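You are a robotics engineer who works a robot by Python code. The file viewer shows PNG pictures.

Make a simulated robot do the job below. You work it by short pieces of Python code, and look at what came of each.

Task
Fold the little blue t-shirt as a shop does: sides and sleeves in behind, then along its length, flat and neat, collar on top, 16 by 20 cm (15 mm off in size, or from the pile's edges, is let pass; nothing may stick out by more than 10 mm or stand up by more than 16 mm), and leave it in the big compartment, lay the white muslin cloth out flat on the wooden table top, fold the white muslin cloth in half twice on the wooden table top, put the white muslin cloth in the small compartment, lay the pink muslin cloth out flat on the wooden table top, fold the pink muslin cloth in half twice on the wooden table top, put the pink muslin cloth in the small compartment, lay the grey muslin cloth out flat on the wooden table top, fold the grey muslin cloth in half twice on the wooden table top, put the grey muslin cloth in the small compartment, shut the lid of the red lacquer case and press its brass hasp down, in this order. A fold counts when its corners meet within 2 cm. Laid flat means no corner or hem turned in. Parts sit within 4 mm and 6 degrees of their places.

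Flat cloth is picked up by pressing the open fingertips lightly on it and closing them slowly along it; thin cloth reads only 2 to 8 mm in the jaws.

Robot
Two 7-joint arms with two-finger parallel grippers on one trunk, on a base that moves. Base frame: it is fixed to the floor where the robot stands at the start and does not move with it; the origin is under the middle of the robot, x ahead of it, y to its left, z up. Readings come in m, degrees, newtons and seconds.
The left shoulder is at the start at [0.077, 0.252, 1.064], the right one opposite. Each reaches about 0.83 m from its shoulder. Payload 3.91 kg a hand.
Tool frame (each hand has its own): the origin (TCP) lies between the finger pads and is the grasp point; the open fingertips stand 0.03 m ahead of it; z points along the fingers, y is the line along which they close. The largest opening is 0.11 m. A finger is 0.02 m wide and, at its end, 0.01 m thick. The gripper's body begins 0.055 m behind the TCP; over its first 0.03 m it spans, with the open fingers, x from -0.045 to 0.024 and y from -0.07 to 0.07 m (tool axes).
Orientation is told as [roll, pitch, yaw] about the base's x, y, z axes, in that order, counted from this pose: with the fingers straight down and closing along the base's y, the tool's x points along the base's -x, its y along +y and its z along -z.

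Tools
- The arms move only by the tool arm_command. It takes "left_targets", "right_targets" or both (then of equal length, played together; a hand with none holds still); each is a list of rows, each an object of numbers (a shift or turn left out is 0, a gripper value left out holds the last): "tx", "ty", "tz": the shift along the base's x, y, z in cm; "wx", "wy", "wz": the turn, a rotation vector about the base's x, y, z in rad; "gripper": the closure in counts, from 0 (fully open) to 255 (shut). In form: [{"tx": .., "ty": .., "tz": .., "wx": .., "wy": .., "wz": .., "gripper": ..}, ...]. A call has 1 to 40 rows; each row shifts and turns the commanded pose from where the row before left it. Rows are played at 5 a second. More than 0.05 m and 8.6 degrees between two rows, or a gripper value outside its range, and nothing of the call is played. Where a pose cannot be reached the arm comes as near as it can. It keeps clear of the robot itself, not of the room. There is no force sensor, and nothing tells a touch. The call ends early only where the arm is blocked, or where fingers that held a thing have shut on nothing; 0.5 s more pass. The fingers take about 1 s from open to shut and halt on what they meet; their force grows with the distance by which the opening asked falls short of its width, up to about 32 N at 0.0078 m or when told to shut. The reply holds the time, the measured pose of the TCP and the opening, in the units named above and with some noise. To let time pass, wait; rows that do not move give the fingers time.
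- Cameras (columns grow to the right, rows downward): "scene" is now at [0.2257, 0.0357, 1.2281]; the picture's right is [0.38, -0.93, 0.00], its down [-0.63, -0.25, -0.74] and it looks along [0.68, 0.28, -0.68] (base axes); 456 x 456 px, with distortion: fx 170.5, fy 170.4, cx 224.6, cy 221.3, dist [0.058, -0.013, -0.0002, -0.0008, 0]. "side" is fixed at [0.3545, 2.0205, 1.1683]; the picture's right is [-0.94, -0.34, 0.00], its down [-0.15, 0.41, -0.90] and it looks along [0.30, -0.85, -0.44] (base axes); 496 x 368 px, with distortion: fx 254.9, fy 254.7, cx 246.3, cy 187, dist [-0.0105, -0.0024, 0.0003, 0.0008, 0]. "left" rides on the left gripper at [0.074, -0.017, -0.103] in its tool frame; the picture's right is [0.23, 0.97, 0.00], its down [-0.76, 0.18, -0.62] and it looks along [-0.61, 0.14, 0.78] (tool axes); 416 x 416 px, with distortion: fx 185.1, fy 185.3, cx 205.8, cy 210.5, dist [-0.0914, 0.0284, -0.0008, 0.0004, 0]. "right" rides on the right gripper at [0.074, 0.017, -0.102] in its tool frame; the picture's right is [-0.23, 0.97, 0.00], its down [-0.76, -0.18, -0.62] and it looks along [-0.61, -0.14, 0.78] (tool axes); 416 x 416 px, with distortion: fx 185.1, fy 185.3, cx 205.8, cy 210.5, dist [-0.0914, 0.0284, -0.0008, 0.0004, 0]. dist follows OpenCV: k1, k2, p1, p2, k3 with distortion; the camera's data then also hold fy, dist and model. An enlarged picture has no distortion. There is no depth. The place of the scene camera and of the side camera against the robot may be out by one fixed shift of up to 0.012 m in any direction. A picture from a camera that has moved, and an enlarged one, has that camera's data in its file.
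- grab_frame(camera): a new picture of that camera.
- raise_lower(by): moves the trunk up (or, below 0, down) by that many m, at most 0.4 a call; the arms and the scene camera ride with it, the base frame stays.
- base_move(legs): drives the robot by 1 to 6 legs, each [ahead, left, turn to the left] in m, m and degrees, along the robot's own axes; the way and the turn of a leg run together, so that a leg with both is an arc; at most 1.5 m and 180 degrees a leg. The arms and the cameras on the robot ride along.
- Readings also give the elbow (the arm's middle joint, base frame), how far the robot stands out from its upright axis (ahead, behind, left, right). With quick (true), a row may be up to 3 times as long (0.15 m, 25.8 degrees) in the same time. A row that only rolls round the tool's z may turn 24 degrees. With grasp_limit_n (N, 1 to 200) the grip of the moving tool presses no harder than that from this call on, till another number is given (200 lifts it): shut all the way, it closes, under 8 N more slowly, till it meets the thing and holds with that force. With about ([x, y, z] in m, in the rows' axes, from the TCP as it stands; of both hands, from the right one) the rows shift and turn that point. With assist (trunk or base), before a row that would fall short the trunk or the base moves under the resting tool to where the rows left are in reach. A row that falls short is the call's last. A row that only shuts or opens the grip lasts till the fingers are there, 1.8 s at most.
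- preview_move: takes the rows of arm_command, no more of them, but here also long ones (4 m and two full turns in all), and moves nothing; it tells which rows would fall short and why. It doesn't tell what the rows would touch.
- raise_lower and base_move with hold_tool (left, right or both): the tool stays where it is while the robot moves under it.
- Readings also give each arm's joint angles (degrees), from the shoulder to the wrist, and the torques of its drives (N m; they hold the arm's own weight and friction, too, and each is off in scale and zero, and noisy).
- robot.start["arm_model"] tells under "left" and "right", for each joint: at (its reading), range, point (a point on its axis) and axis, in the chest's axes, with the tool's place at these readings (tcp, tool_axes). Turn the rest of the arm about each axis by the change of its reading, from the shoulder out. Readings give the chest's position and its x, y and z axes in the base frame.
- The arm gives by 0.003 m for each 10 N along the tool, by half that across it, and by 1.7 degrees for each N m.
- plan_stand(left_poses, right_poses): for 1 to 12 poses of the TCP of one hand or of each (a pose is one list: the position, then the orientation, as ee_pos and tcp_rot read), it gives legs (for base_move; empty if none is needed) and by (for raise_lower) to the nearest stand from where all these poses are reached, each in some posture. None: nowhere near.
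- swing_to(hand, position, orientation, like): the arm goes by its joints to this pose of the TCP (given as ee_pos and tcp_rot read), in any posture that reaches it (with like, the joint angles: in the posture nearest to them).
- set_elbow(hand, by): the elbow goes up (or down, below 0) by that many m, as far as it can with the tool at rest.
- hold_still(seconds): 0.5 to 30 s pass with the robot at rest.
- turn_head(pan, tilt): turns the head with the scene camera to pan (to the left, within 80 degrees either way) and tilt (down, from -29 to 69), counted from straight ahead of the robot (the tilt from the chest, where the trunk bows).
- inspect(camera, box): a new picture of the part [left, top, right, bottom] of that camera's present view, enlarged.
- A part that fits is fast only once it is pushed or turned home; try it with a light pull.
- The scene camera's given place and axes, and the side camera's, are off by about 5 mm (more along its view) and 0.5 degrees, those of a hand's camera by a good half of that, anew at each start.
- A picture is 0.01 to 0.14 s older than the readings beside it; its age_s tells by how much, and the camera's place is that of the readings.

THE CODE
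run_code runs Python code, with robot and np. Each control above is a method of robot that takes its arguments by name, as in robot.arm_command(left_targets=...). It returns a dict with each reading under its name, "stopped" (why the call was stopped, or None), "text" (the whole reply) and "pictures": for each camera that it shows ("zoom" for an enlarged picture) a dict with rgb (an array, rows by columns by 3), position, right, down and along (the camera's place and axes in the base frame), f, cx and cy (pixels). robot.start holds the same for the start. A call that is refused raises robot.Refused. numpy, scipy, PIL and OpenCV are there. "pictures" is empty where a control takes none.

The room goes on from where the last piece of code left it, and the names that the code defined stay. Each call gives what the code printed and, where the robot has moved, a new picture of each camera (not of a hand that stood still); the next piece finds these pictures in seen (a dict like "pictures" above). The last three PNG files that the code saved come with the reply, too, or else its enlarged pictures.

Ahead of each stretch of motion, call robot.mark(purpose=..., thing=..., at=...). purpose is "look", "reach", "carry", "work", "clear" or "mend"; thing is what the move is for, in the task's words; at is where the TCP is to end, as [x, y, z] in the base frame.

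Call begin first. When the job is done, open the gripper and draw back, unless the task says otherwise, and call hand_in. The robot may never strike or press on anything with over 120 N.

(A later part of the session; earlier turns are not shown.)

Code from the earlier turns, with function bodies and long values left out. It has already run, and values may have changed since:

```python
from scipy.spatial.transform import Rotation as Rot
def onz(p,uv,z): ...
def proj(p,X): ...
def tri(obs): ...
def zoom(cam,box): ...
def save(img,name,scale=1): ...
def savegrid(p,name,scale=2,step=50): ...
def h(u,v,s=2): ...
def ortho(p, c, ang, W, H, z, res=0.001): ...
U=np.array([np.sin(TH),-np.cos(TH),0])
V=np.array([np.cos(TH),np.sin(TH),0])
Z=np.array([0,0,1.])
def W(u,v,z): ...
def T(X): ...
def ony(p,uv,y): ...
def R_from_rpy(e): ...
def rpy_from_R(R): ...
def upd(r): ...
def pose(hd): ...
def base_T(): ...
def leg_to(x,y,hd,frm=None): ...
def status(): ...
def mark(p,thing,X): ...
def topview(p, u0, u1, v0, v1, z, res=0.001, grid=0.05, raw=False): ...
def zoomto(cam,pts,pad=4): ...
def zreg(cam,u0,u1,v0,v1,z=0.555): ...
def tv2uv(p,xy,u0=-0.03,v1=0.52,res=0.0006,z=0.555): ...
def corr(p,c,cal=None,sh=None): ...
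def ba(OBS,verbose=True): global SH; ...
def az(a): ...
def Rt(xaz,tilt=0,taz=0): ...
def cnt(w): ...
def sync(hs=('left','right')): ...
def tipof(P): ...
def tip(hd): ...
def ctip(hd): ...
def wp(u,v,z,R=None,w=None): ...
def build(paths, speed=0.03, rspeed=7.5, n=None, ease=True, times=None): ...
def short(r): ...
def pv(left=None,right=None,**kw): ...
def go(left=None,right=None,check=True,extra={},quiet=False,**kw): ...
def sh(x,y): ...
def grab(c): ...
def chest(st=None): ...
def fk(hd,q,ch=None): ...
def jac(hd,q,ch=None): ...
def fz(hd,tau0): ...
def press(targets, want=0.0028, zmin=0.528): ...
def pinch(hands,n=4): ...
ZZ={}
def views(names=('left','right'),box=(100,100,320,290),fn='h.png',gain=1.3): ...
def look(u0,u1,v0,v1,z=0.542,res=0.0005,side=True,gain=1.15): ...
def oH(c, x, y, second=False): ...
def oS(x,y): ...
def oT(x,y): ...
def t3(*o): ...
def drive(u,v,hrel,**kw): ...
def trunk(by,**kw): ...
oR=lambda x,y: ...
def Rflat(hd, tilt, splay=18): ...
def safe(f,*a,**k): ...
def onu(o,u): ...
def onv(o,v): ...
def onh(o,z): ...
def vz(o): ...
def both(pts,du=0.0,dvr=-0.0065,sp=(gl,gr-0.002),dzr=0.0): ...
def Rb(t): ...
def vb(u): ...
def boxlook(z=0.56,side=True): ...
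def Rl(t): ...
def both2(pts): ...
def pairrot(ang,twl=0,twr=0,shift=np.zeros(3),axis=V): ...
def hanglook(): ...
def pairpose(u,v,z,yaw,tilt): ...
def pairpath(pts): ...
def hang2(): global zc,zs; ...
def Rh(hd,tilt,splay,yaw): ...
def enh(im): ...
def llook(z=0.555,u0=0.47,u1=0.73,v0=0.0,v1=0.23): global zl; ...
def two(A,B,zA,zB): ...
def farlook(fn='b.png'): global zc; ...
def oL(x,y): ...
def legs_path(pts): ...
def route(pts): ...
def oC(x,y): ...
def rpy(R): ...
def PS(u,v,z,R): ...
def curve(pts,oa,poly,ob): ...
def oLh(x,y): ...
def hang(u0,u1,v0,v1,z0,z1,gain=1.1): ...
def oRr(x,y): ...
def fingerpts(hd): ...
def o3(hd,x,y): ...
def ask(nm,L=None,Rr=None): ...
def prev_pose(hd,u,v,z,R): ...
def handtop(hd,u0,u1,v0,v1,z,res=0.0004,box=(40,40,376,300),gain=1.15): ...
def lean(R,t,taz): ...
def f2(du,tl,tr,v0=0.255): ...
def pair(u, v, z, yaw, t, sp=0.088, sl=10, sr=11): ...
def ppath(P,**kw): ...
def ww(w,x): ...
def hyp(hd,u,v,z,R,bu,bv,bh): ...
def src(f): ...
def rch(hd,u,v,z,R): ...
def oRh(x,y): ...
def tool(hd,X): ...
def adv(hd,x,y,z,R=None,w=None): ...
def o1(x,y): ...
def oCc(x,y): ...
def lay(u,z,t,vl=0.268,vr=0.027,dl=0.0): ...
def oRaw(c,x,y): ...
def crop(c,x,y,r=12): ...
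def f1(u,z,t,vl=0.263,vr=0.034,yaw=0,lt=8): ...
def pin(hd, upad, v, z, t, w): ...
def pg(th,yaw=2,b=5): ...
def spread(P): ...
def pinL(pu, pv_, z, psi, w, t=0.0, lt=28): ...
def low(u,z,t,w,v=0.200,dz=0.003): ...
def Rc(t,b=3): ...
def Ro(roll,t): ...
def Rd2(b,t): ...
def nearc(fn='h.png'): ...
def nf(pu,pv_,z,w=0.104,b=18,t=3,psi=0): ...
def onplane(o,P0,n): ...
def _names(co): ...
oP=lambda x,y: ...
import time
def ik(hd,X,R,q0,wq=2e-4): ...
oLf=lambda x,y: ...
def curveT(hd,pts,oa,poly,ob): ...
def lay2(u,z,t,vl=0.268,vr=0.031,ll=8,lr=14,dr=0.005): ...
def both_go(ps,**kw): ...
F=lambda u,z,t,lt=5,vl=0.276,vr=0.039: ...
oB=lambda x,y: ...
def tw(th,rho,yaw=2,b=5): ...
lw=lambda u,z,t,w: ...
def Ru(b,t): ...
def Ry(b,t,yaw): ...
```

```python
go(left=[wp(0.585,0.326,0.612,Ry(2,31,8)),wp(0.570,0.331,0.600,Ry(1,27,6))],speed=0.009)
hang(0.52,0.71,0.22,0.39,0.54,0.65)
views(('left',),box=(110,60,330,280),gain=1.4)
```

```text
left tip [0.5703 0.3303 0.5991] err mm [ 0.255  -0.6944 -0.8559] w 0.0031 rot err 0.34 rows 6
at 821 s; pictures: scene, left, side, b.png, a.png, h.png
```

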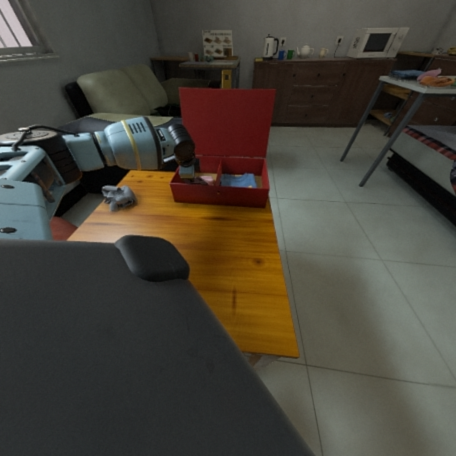

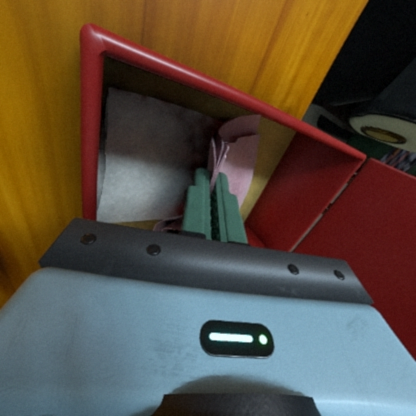

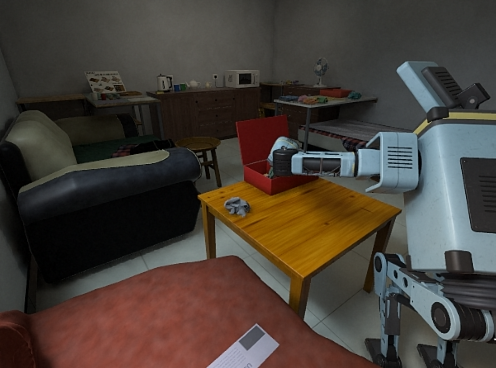

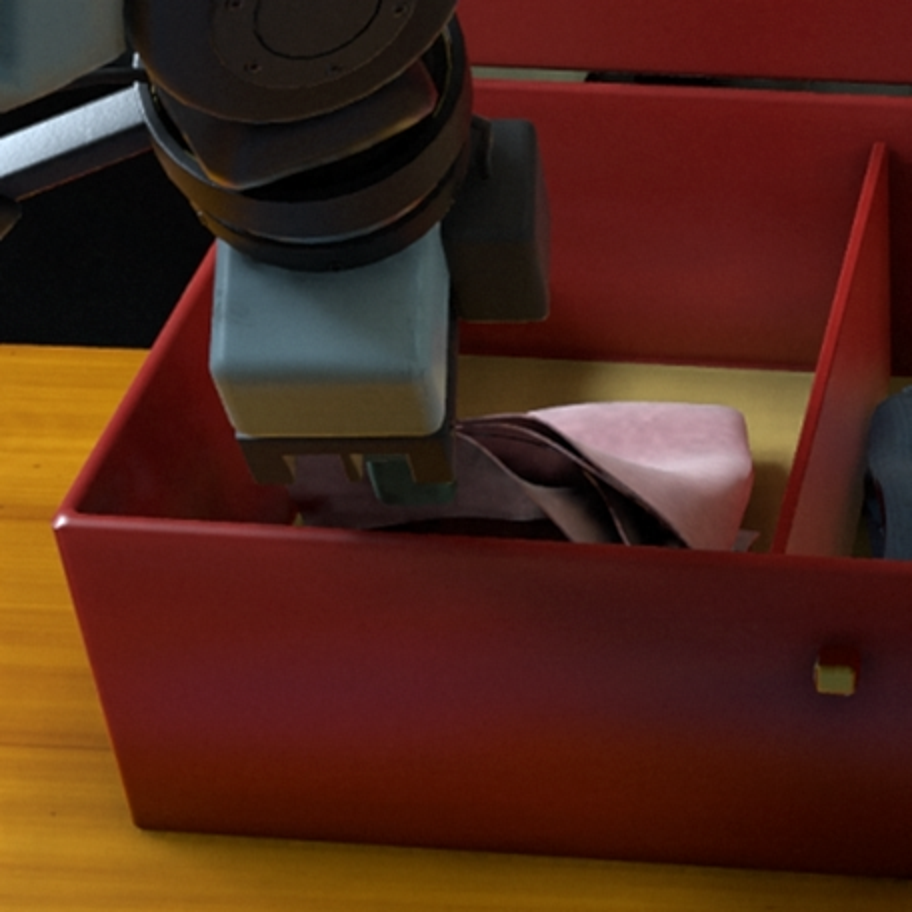

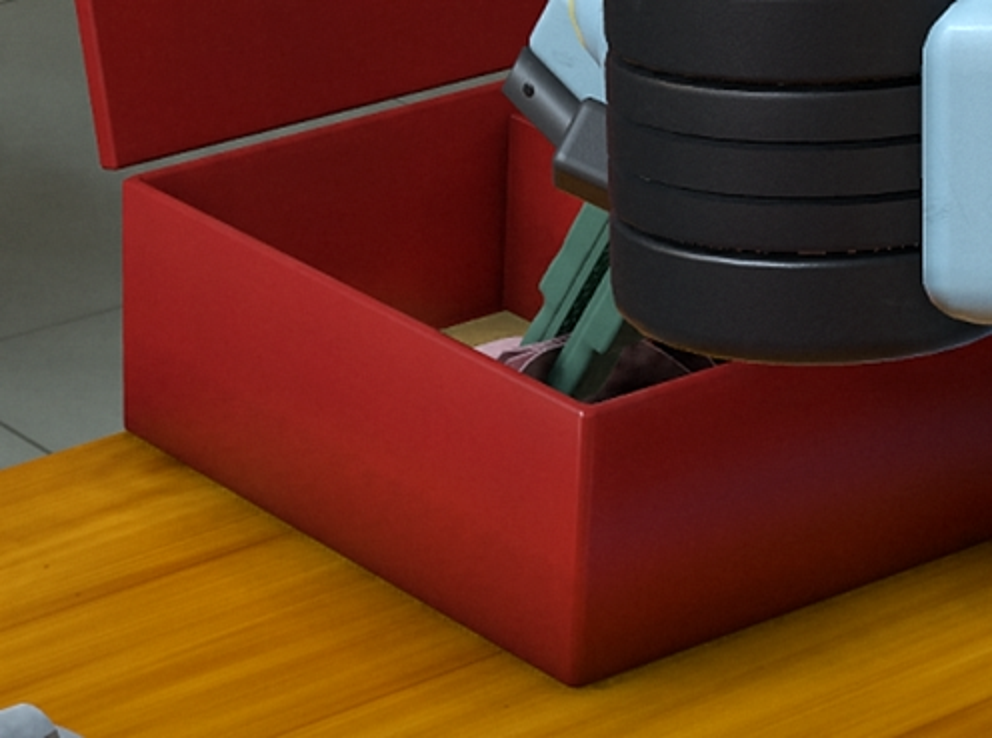

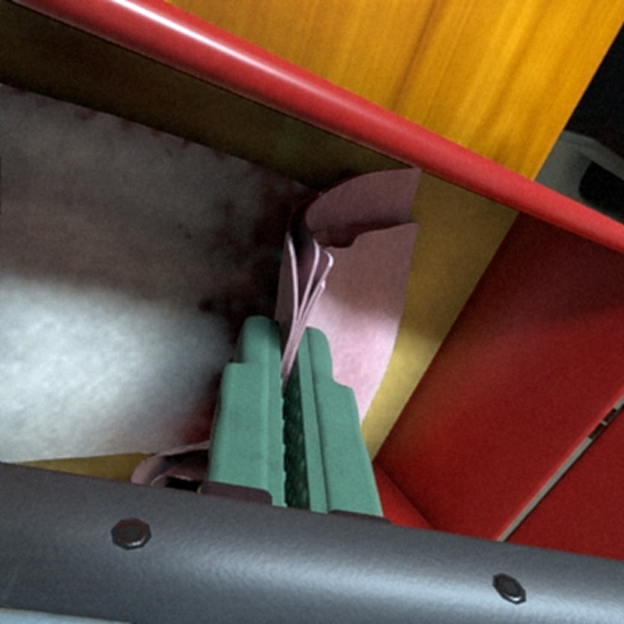

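```python
z=zoom('left',(195,105,275,185)); ZZ['left']=corr(z,'left'); save(np.clip(z['rgb']*2.0,0,255),'a.png',2)
```

```text
at 821 s; pictures: a.png
```

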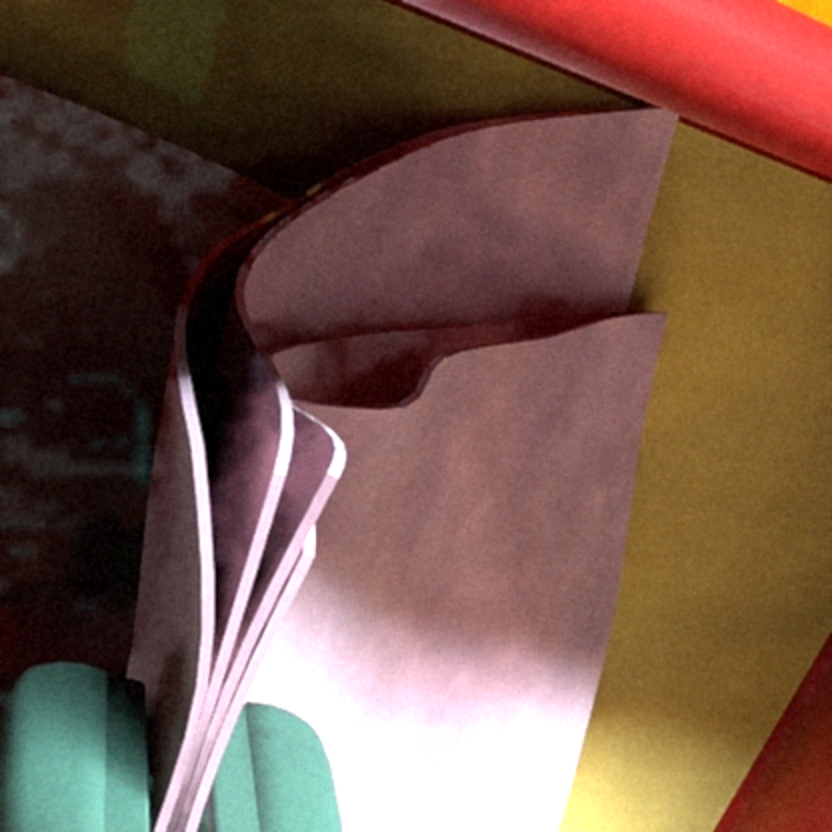

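```python
print('lower',[onh(oLh(678,112),zz).round(4) for zz in(0.544,0.55)])
print('upper',[onh(oLh(667,315),zz).round(4) for zz in(0.547,0.555)])
print('edge',[onh(oLh(*q),0.55).round(4) for q in((635,500),(600,680),(560,830))])
pp,RR_=pose('left'); tp=pp+0.03*RR_[:,2]
for q in((185,375),(288,400),(340,465),(310,540)):
    X=onplane(oLh(*q),tp-0.021*RR_[:,2],RR_[:,2]); print(X.round(4),tool('left',X))
```

```text
lower [array([0.6452, 0.3877, 0.544 ]), array([0.6393, 0.3879, 0.55  ])]
upper [array([0.6541, 0.369 , 0.547 ]), array([0.6456, 0.3702, 0.555 ])]
edge [array([0.6599, 0.349 , 0.55  ]), array([0.6693, 0.3258, 0.55  ]), array([0.6764, 0.3033, 0.55  ])]
[0.5478 0.3688 0.6141] [ 0.041  -0.0093 -0.021 ]
[0.5534 0.3694 0.617 ] [ 0.041 -0.003 -0.021]
[0.5574 0.3668 0.6189] [ 0.038   0.0012 -0.021 ]
[0.5576 0.3619 0.6186] [ 0.0331  0.0008 -0.021 ]
at 821 s; pictures: none, as the robot has not moved
```

```python
go(left=[wp(0.565,0.33,0.592,Ry(1,25,7))],n=3)
mark('clear','pink muslin cloth',W(0.54,0.33,0.68))
go(left=[(None,None,0.014)],n=2,ease=False)
go(left=[adv('left',0,0,-0.03),wp(0.543,0.325,0.648,Ry(1,24,6)),wp(0.555,0.325,0.675,Ry(2,20,3),0.03)],speed=0.012)
hang(0.50,0.71,0.22,0.39,0.54,0.65)
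views(('left',),box=(110,70,330,290),gain=1.4)
```

```text
left tip [0.5656 0.3297 0.5908] err mm [ 0.5906 -0.3068 -1.2191] w 0.0031 rot err 0.32 rows 3
left tip [0.5658 0.3296 0.5912] err mm [ 0.7828 -0.421  -0.8191] w 0.0135 rot err 0.32 rows 2
left tip [0.5551 0.3246 0.674 ] err mm [ 0.1387 -0.3775 -0.9962] w 0.0304 rot err 0.23 rows 10
at 825 s; pictures: scene, left, side, b.png, a.png, h.png
```

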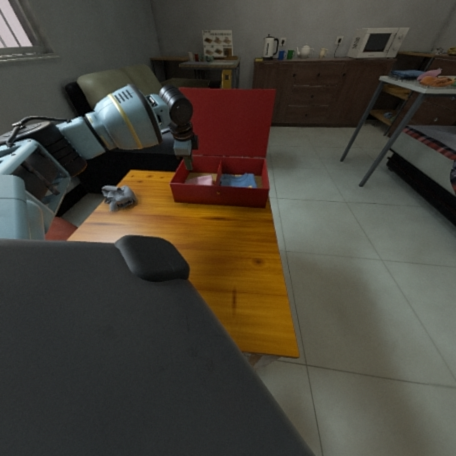

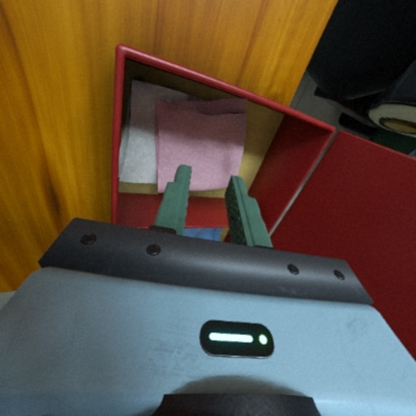

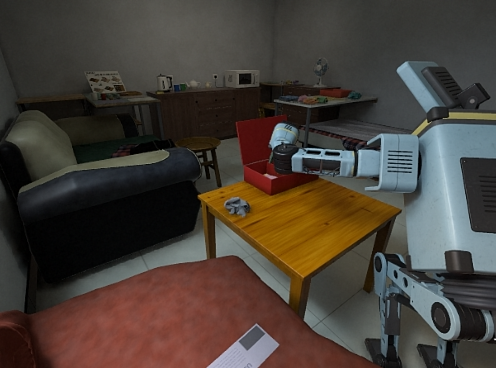

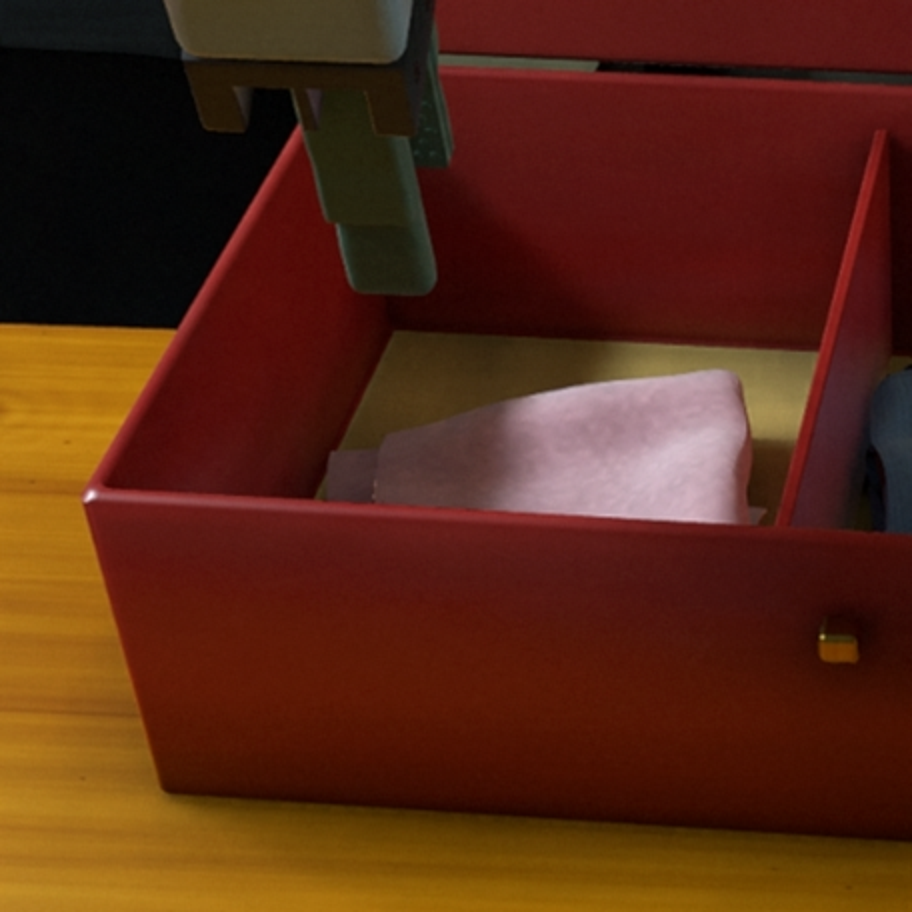

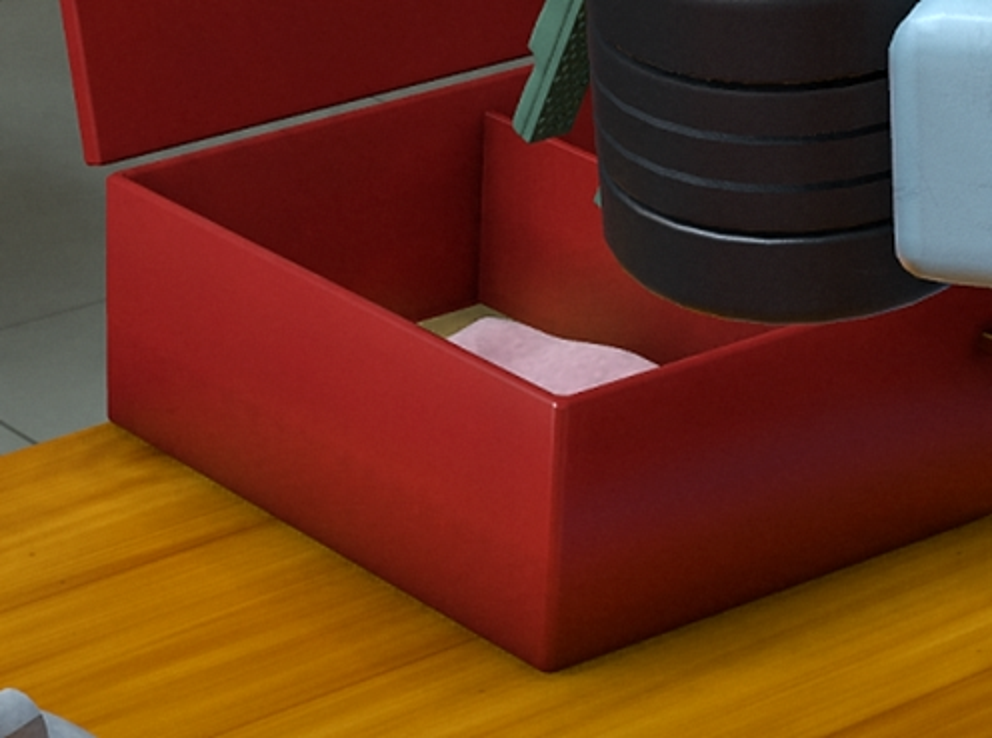

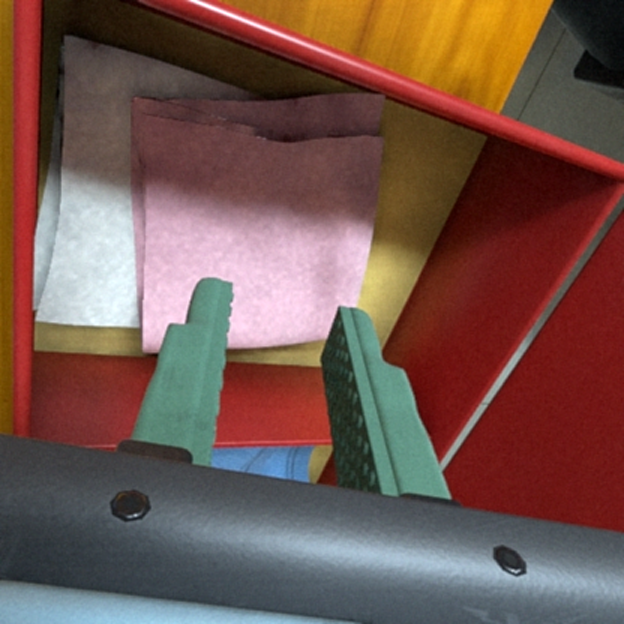

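```python
save(handtop('left',0.47,0.72,0.21,0.40,0.55,0.0003,box=(100,60,290,220),gain=1.4),'b.png')
z=zoom('left',(145,88,185,128)); ZZ['left']=corr(z,'left'); save(np.clip((z['rgb']-20.)*2.3,0,255),'a.png',2)
```

```text
at 825 s; pictures: b.png, a.png
```

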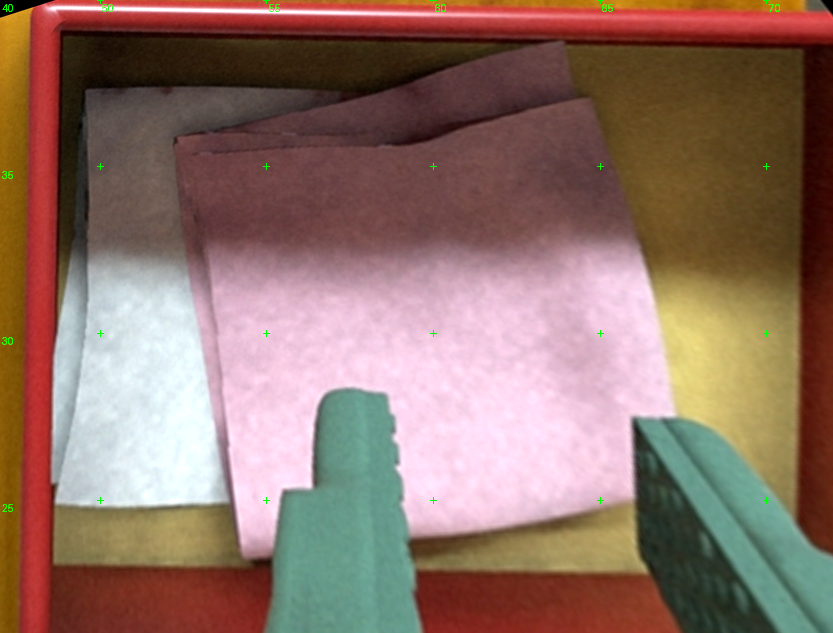

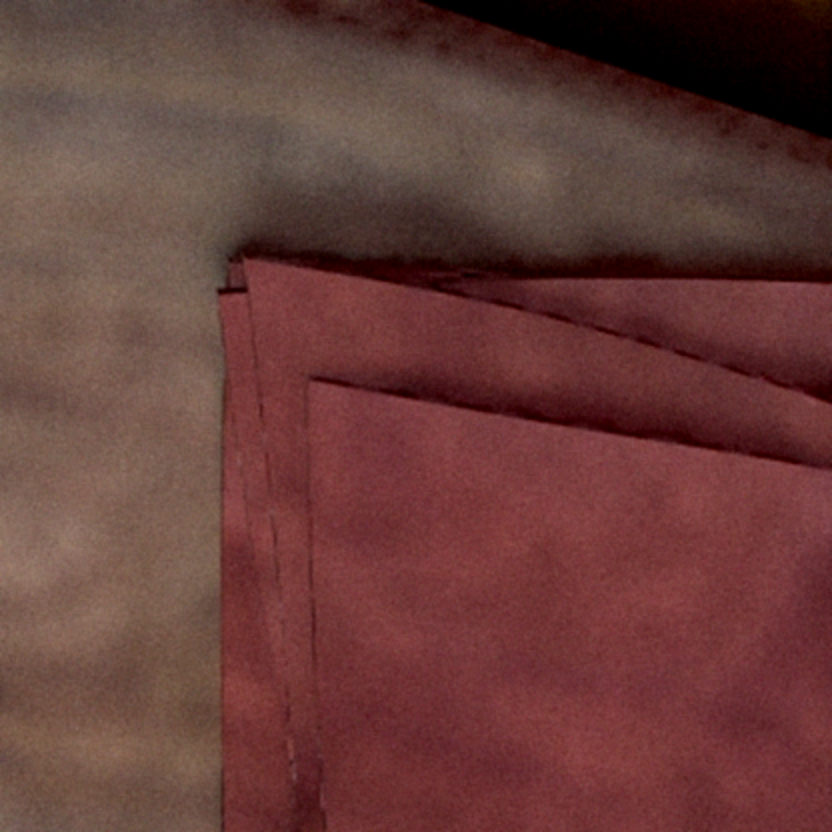

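```python
mark('reach','grey muslin cloth',W(0.42,0.58,0.57))
go(left=[wp(0.51,0.39,0.695,Rt(90,22,20)),wp(0.44,0.50,0.665,Rt(88,26,70),0.03)],speed=0.03)
status()
hang(0.38,0.54,0.53,0.70,0.535,0.60)
ZZ['left']=corr(zoomto('left',[W(u,v,z_) for u in(0.38,0.54) for v in(0.54,0.69) for z_ in(0.535,0.6)]),'left'); save(np.clip(ZZ['left']['rgb']*1.2,0,255),'h.png',2)
```

```text
left tip [0.4404 0.5    0.6638] err mm [ 0.3574 -0.003  -1.2275] w 0.0304 rot err 0.45 rows 9
t 827.5 stopped None base [  -0.2895    0.272  -135.5   ] chest [-0.2127  0.197   0.8728] travel [-0.126, 0.388]
left [0.4359 0.4878 0.6908] w 0.0304 q [101.0, 104.0, -64.1, 106.3, 73.1, -95.2, -42.0] elbow [0.1851 0.6211 0.899 ]
right [-0.1848 -0.218   0.4996] w 0.0296 q [87.0, 62.9, -70.5, 126.2, 61.2, -80.3, -13.6] elbow [-0.4942 -0.2808  0.7379]
at 827 s; pictures: scene, left, side, b.png, a.png, h.png
```

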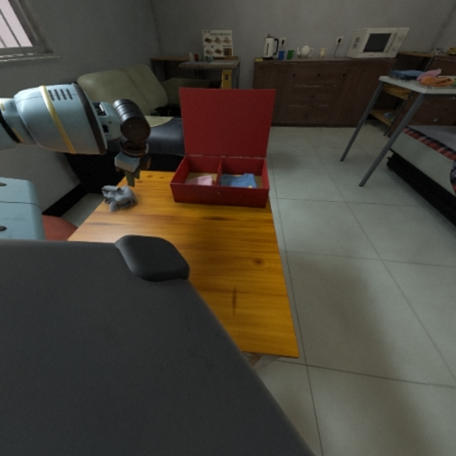

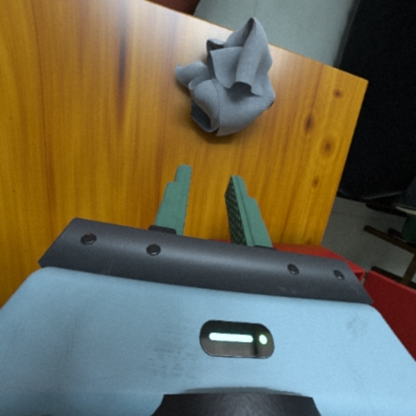

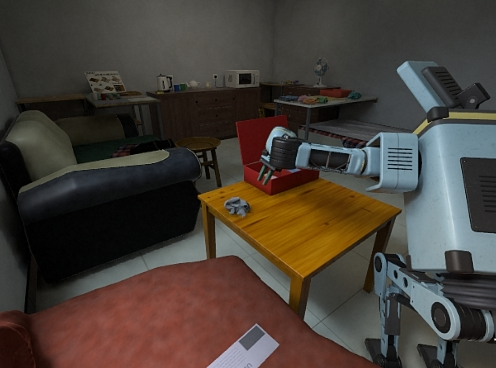

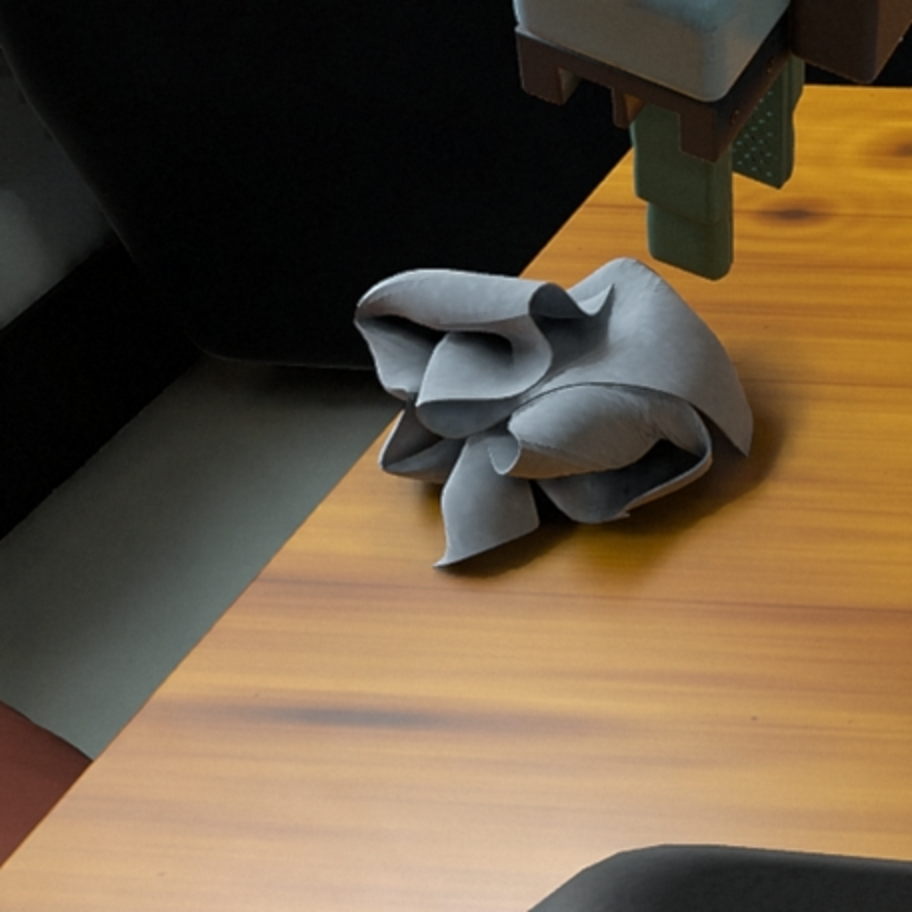

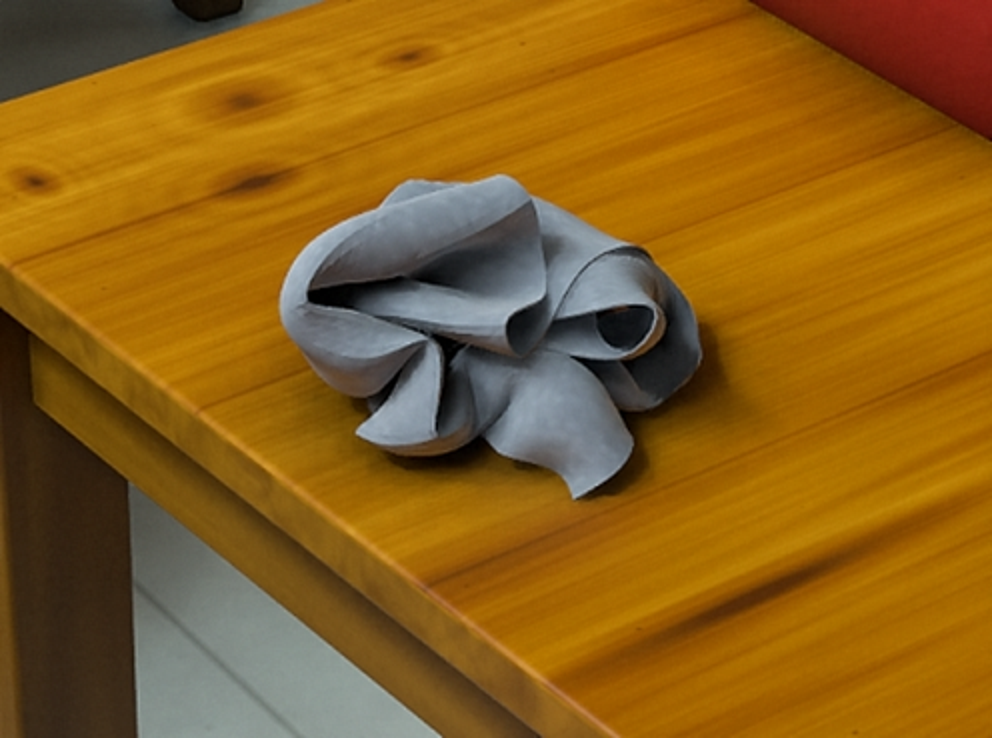

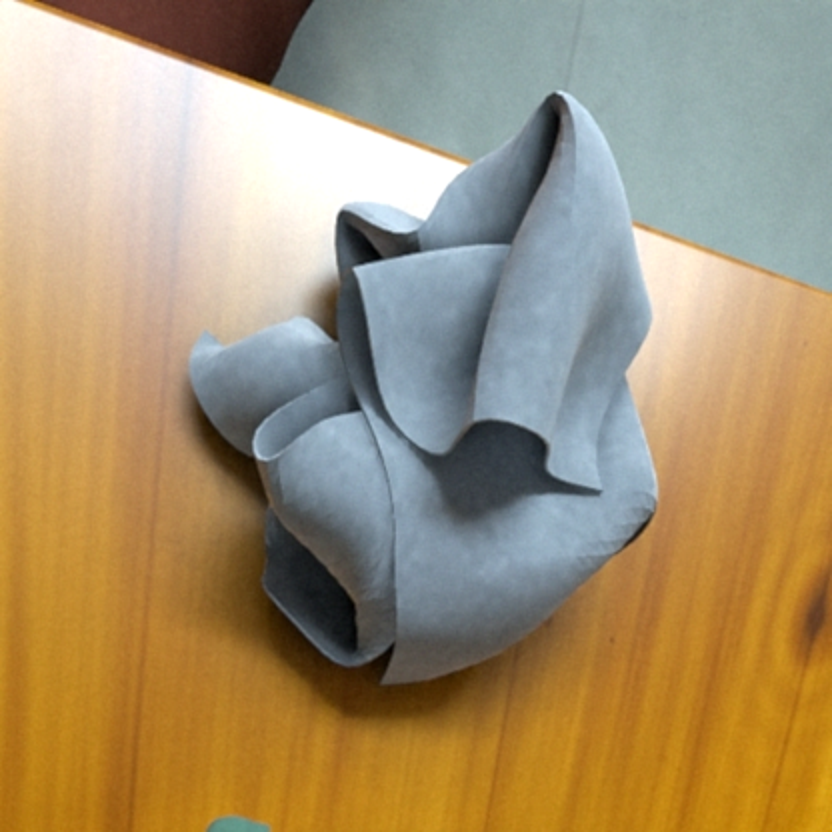

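```python
print('Q',t3(oLh(602,491),oC(613,285)))
print('S',t3(oLh(381,685),oC(747,457)))
print('P',t3(oLh(205,332),oC(433,567),oS(575,499)))
print('Q hem1'); curve([(575,485),(550,474),(548,445),(520,425),(480,420),(460,440),(440,455)],oLh,[(613,285),(603,305),(592,316),(575,300),(555,284),(538,287),(529,305),(540,330),(552,352)],oC)
print('S hems'); curve([(392,650),(395,600),(395,540),(388,480)],oLh,[(747,457),(725,432),(690,402),(640,386),(590,383),(545,392)],oC)
curve([(430,678),(480,660),(530,630),(580,582)],oLh,[(747,457),(753,420),(740,380),(700,315),(660,275),(630,258)],oC)
ZHH=ZZ['left']; ZSC=ZZ['scene']
z=corr(zoomto('scene',[W(u,v,z_) for u in(0.46,0.52) for v in(0.585,0.635) for z_ in(0.565,0.60)]),'scene'); ZZ['scene']=z; save(np.clip(z['rgb']*1.5,0,255),'b.png',2)
z=corr(zoom('left',(225,70,280,125)),'left'); ZZ['left']=z; save(np.clip(z['rgb']*1.3,0,255),'a.png',2)
```

```text
Q (array([0.5169, 0.6089, 0.5735]), array([2.1, 2.1]))
S (array([0.4743, 0.5556, 0.5332]), array([1.7, 1.7]))
P (array([0.4085, 0.6332, 0.5368]), array([2.6, 2.5, 0.4]))
Q hem1
(575, 485) [596. 312.] [0.5105 0.6128 0.5668] [0. 0.]
(550, 474) [569. 295.] [0.4946 0.6061 0.5854] [0.1 0.1]
(548, 445) [544. 286.] [0.4896 0.6091 0.5925] [0. 0.]
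(520, 425) [529. 305.] [0.4829 0.6126 0.5893] [0.3 0.3]
(480, 420) [529. 305.] [0.4711 0.6055 0.5974] [2.7 2.7]
(460, 440) [529. 305.] [0.4653 0.5993 0.6019] [1.9 1.9]
(440, 455) [529. 305.] [0.4597 0.594  0.6061] [1.5 1.5]
S hems
(392, 650) [679. 398.] [0.466  0.5616 0.5658] [0.1 0.1]
(395, 600) [635. 386.] [0.4627 0.5724 0.573 ] [0. 0.]
(395, 540) [588. 383.] [0.4595 0.5857 0.5756] [0. 0.]
(388, 480) [545. 392.] [0.4556 0.5992 0.5743] [0. 0.]
(430, 678) [644. 266.] [0.4596 0.5465 0.6236] [0. 0.]
(480, 660) [752. 424.] [0.5102 0.5732 0.5194] [0. 0.]
(530, 630) [753. 420.] [0.5339 0.5902 0.5021] [0. 0.]
(580, 582) [648. 268.] [0.5069 0.5826 0.5893] [0. 0.]
at 827 s; pictures: b.png, a.png
```

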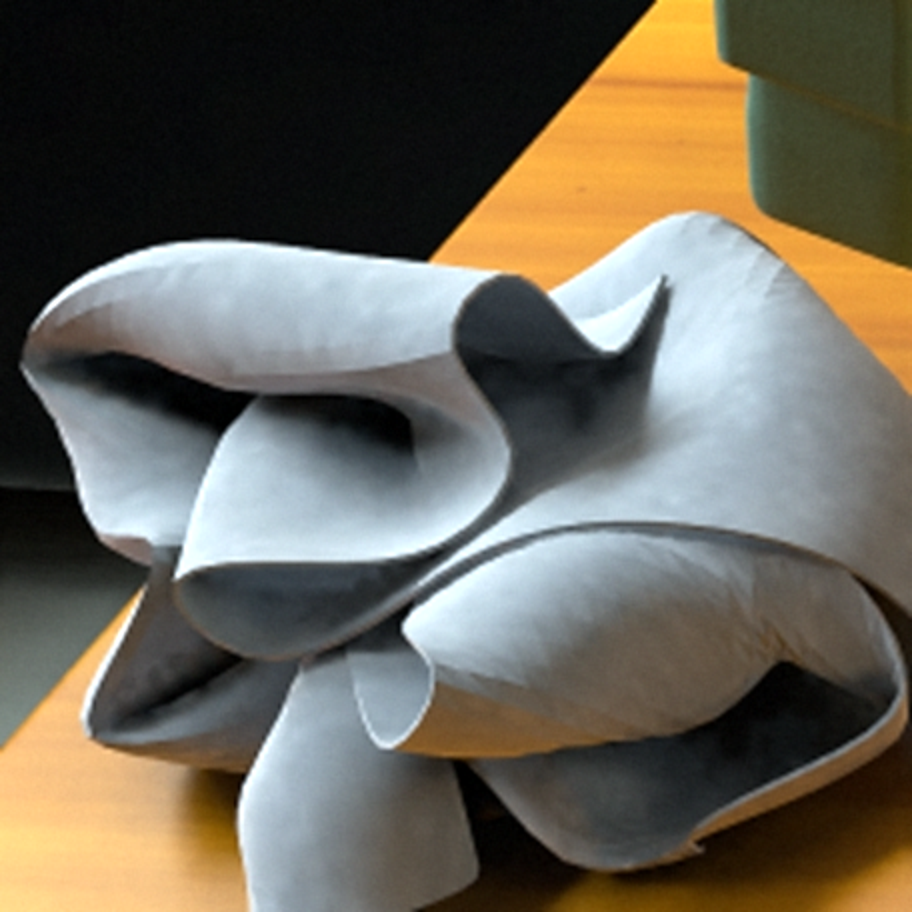

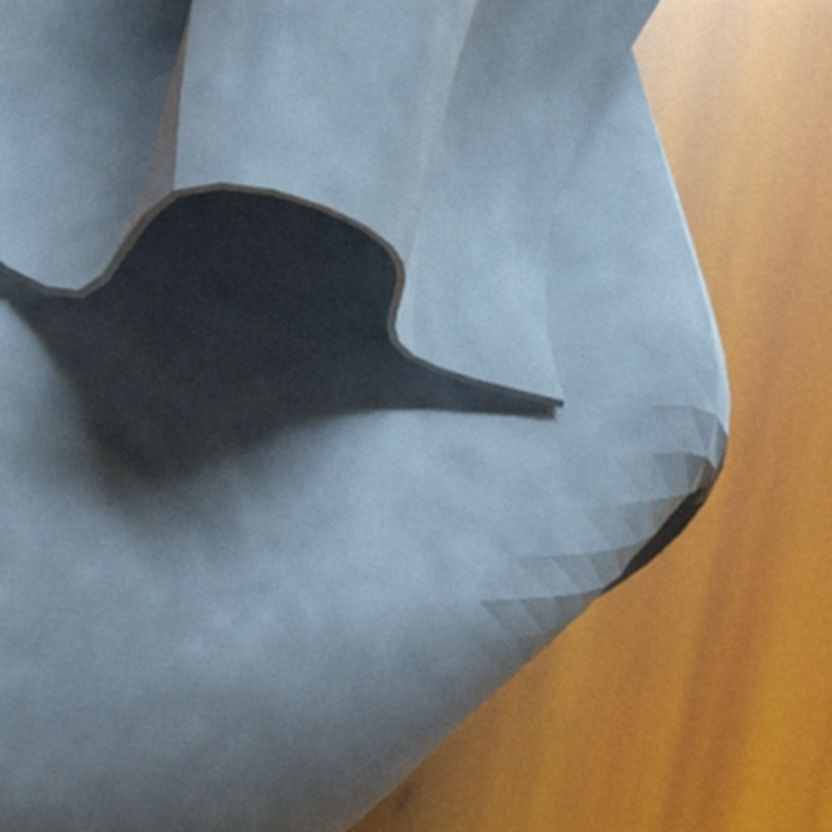

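```python
for nm,a_,b_ in(('Q',(563,403),(664,277)),('valley',(398,345),(612,352)),('sh',(400,262),(545,293)),('top',(300,200),(503,277)),('lsh',(178,194),(457,325)),('lfoot',(85,292),(510,460))):
    print(nm,t3(oLh(*a_),oC(*b_)))
print('ridge',[onh((ZHH,h(x,y,2)),0.59).round(3) for x,y in((510,425),(540,300),(575,150))])
print('hem2',[onh((ZHH,h(x,y,2)),0.572).round(3) for x,y in((602,491),(598,440),(610,400),(625,375))])
Rq=lambda a_,t: lean(Rt(a_-90),t,a_)
for a_ in(90,80): print(rch('left',0.50,0.56,0.61,Rq(a_,56)),rch('left',0.505,0.628,0.575,Rq(a_,56)))
```

```text
Q (array([0.5171, 0.6088, 0.5736]), array([2.1, 2.1]))
valley (array([0.5012, 0.6098, 0.5718]), array([2.6, 2.6]))
sh (array([0.4937, 0.6092, 0.587 ]), array([2.8, 2.8]))
top (array([0.4803, 0.6048, 0.5988]), array([4.3, 4.3]))
lsh (array([0.4697, 0.604 , 0.5988]), array([2.9, 2.9]))
lfoot (array([0.4698, 0.6055, 0.5769]), array([2., 2.]))
ridge [array([0.48 , 0.612, 0.59 ]), array([0.482, 0.638, 0.59 ]), array([0.484, 0.668, 0.59 ])]
hem2 [array([0.516, 0.611, 0.572]), array([0.512, 0.623, 0.572]), array([0.513, 0.632, 0.572]), array([0.516, 0.639, 0.572])]
ok ok
ok ok
at 827 s; pictures: scene, side
```

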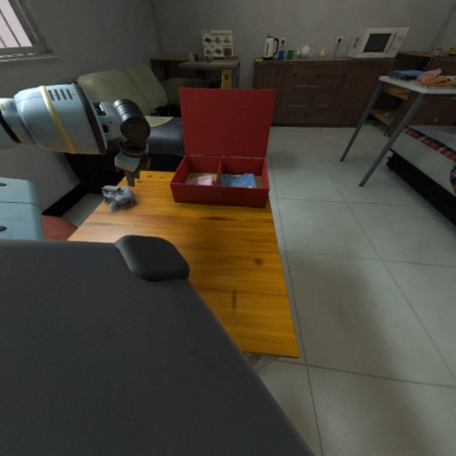

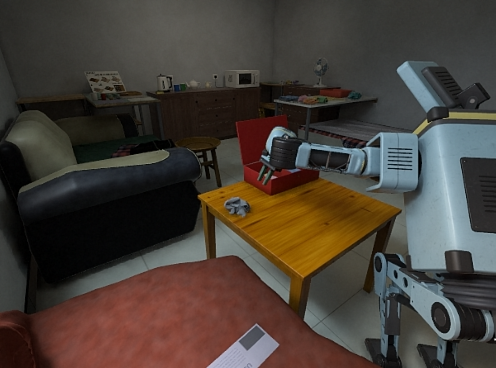

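```python
Rg=Rt(93,60,93); Q_=Rg@Rot.from_rotvec([0,0,np.radians(22)]).as_matrix()
if Q_[:,0]@U>0: Q_=Rg@Rot.from_rotvec([0,0,-np.radians(22)]).as_matrix()
Rg=Q_; yy=Rg[:,1]*np.sign(Rg[:,1]@U); print(T(W(0,0,0)+yy)-T(W(0,0,0)))
inner=W(0.4865,0.626,0.582); Xg=inner+yy*(0.012+0.005); print(T(Xg))
mark('reach','grey muslin cloth',Xg)
pre=Xg-0.04*V+Z*0.012
pv(left=[(pre-0.03*V+Z*0.025,Rg,0.024),(pre,Rg,0.024),(Xg,Rg,0.024)],speed=0.025)
go(left=[(pre-0.03*V+Z*0.025,Rg,0.024),(pre,Rg,0.024)],speed=0.025)
status()
hang(0.45,0.54,0.57,0.66,0.55,0.62)
views(('left',),box=(140,100,280,240),gain=1.3)
```

```text
[0.9161 0.2356 0.3244]
[0.5021 0.63   0.5875]
preview 11 rows: every row is in reach
left tip [0.5027 0.5901 0.5987] err mm [ 0.6302  0.0541 -0.8127] w 0.0244 rot err 0.32 rows 9
t 829.7 stopped None base [  -0.2895    0.272  -135.5   ] chest [-0.2126  0.197   0.8728] travel [-0.126, 0.388]
left [0.5039 0.564  0.6136] w 0.0244 q [90.0, 80.1, -65.4, 70.8, 42.6, -109.4, -30.3] elbow [0.2566 0.5399 0.811 ]
right [-0.1849 -0.2181  0.4997] w 0.0296 q [87.0, 62.9, -70.5, 126.2, 61.2, -80.3, -13.6] elbow [-0.4942 -0.2808  0.7379]
at 830 s; pictures: scene, left, side, b.png, a.png, h.png
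```

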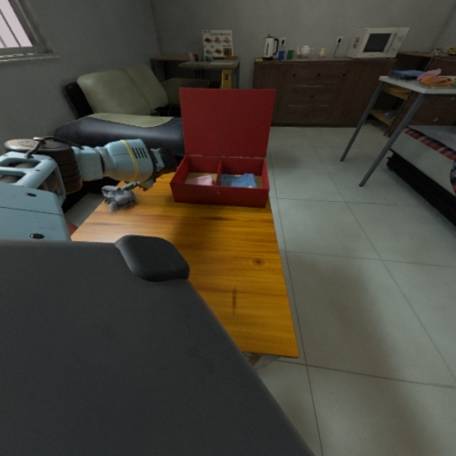

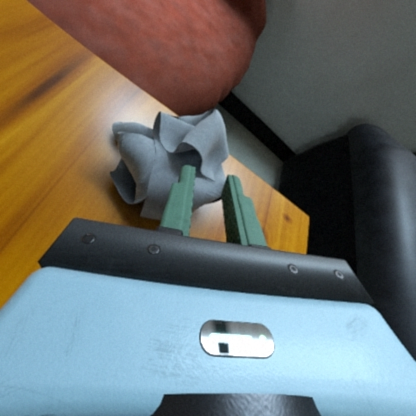

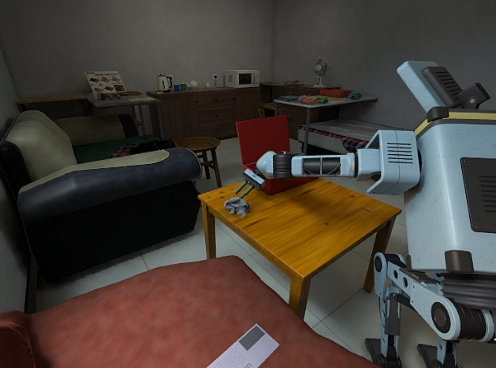

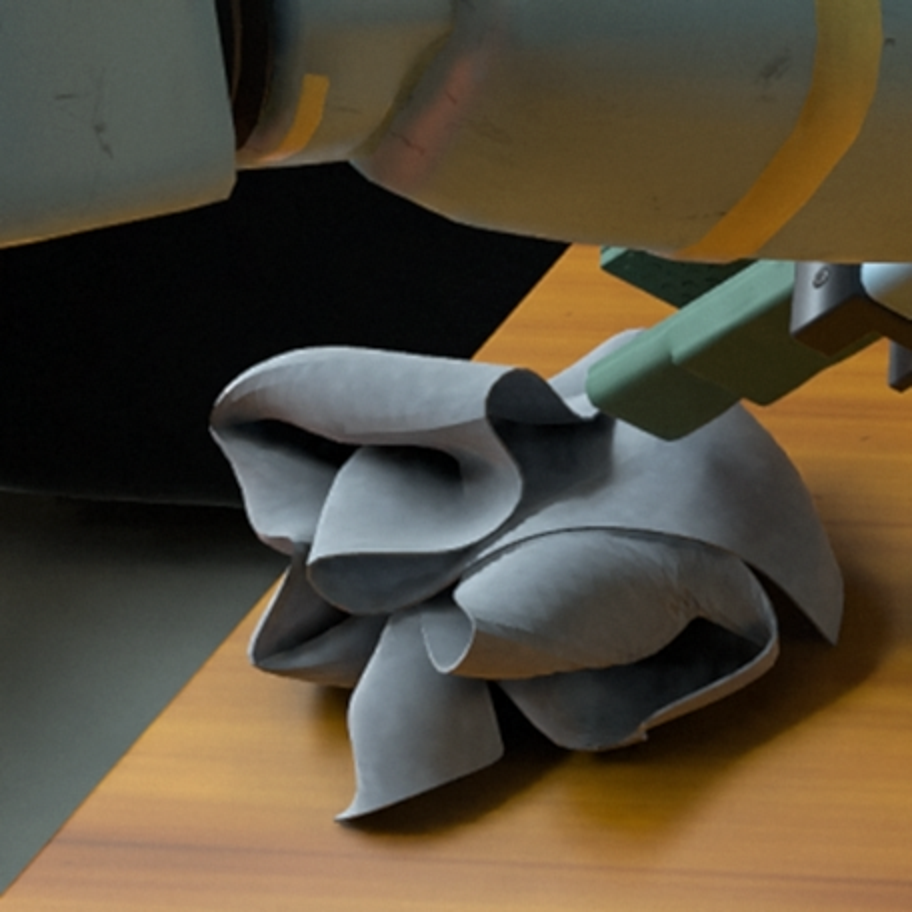

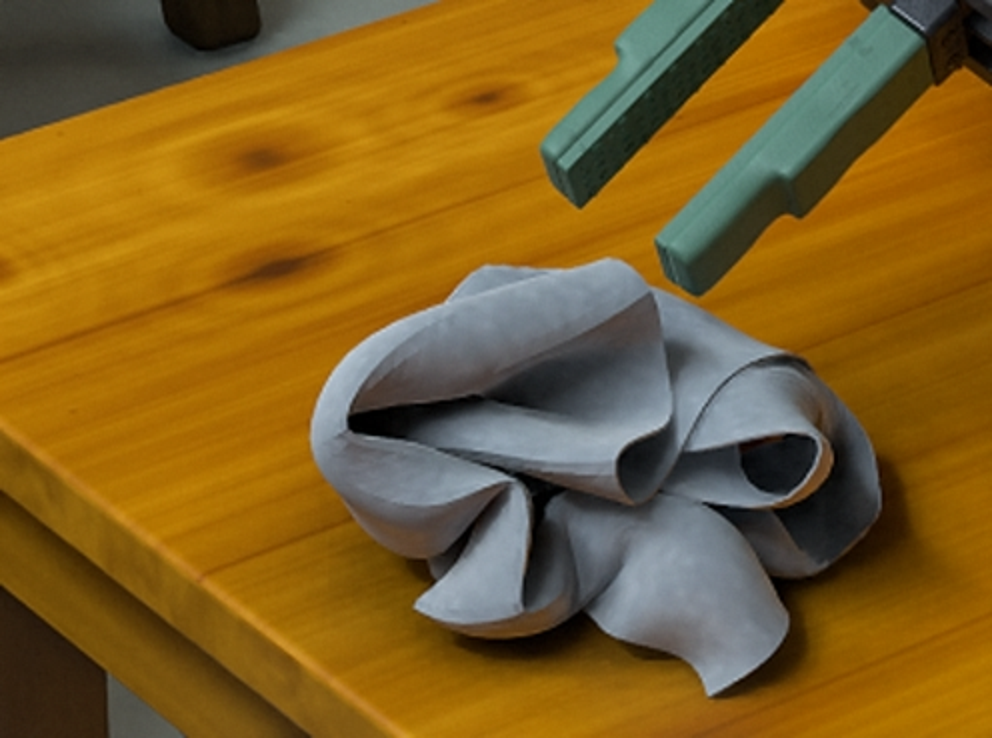

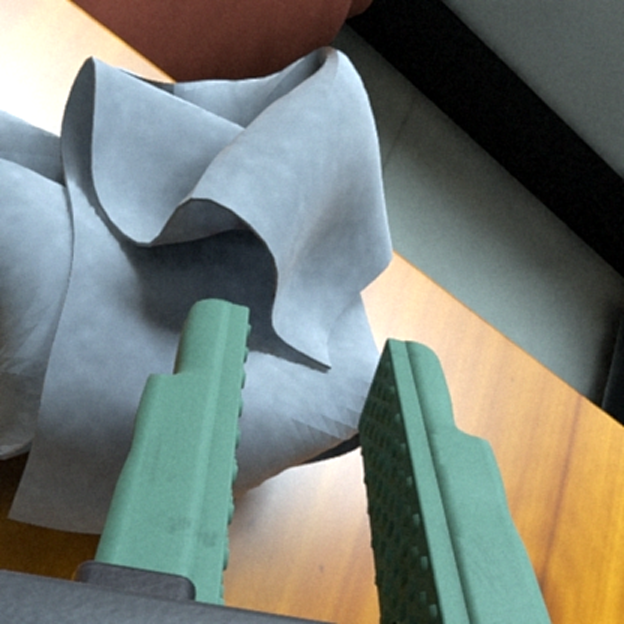

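```python
oHH=lambda x,y:(ZHH,h(x,y,2))
for nm,a_,b_ in(('Q',(602,491),(329,368)),('valley',(548,470),(275,325)),('sh',(548,445),(274,262)),('lsh',(477,421),(190,199)),('lfoot',(443,456),(145,244))):
    X,e=t3(oHH(*a_),oH('left',*b_)); print(nm,X.round(4),e,tool('left',X))
print('plan',tool('left',T(Xg)))
```

```text
Q [0.511  0.6068 0.5823] [0.2 0.2] [-0.0091  0.0061  0.0223]
valley [0.4959 0.6088 0.5809] [0.2 0.2] [-0.0033 -0.0077  0.0254]
sh [0.4856 0.605  0.6016] [0.2 0.2] [ 0.0157 -0.0113  0.0122]
lsh [0.4671 0.6052 0.6019] [0.5 0.5] [ 0.0235 -0.0281  0.013 ]
lfoot [0.4649 0.6024 0.5873] [0.4 0.4] [ 0.0114 -0.0355  0.0179]
plan [0.0089 0.005  0.0402]
at 830 s; pictures: none, as the robot has not moved
```

```python
inner=W(0.4815,0.624,0.583); Xg=inner+yy*(0.012+0.005)
go(left=[(Xg-0.02*V+Z*0.007,None,None),(Xg,None,None)],speed=0.008)
hang(0.45,0.54,0.57,0.66,0.55,0.62)
views(('left',),box=(140,100,280,240),gain=1.3)
```

```text
left tip [0.4975 0.6283 0.5875] err mm [ 0.4558  0.2936 -1.0478] w 0.0244 rot err 0.31 rows 7
at 831 s; pictures: scene, left, side, b.png, a.png, h.png
```

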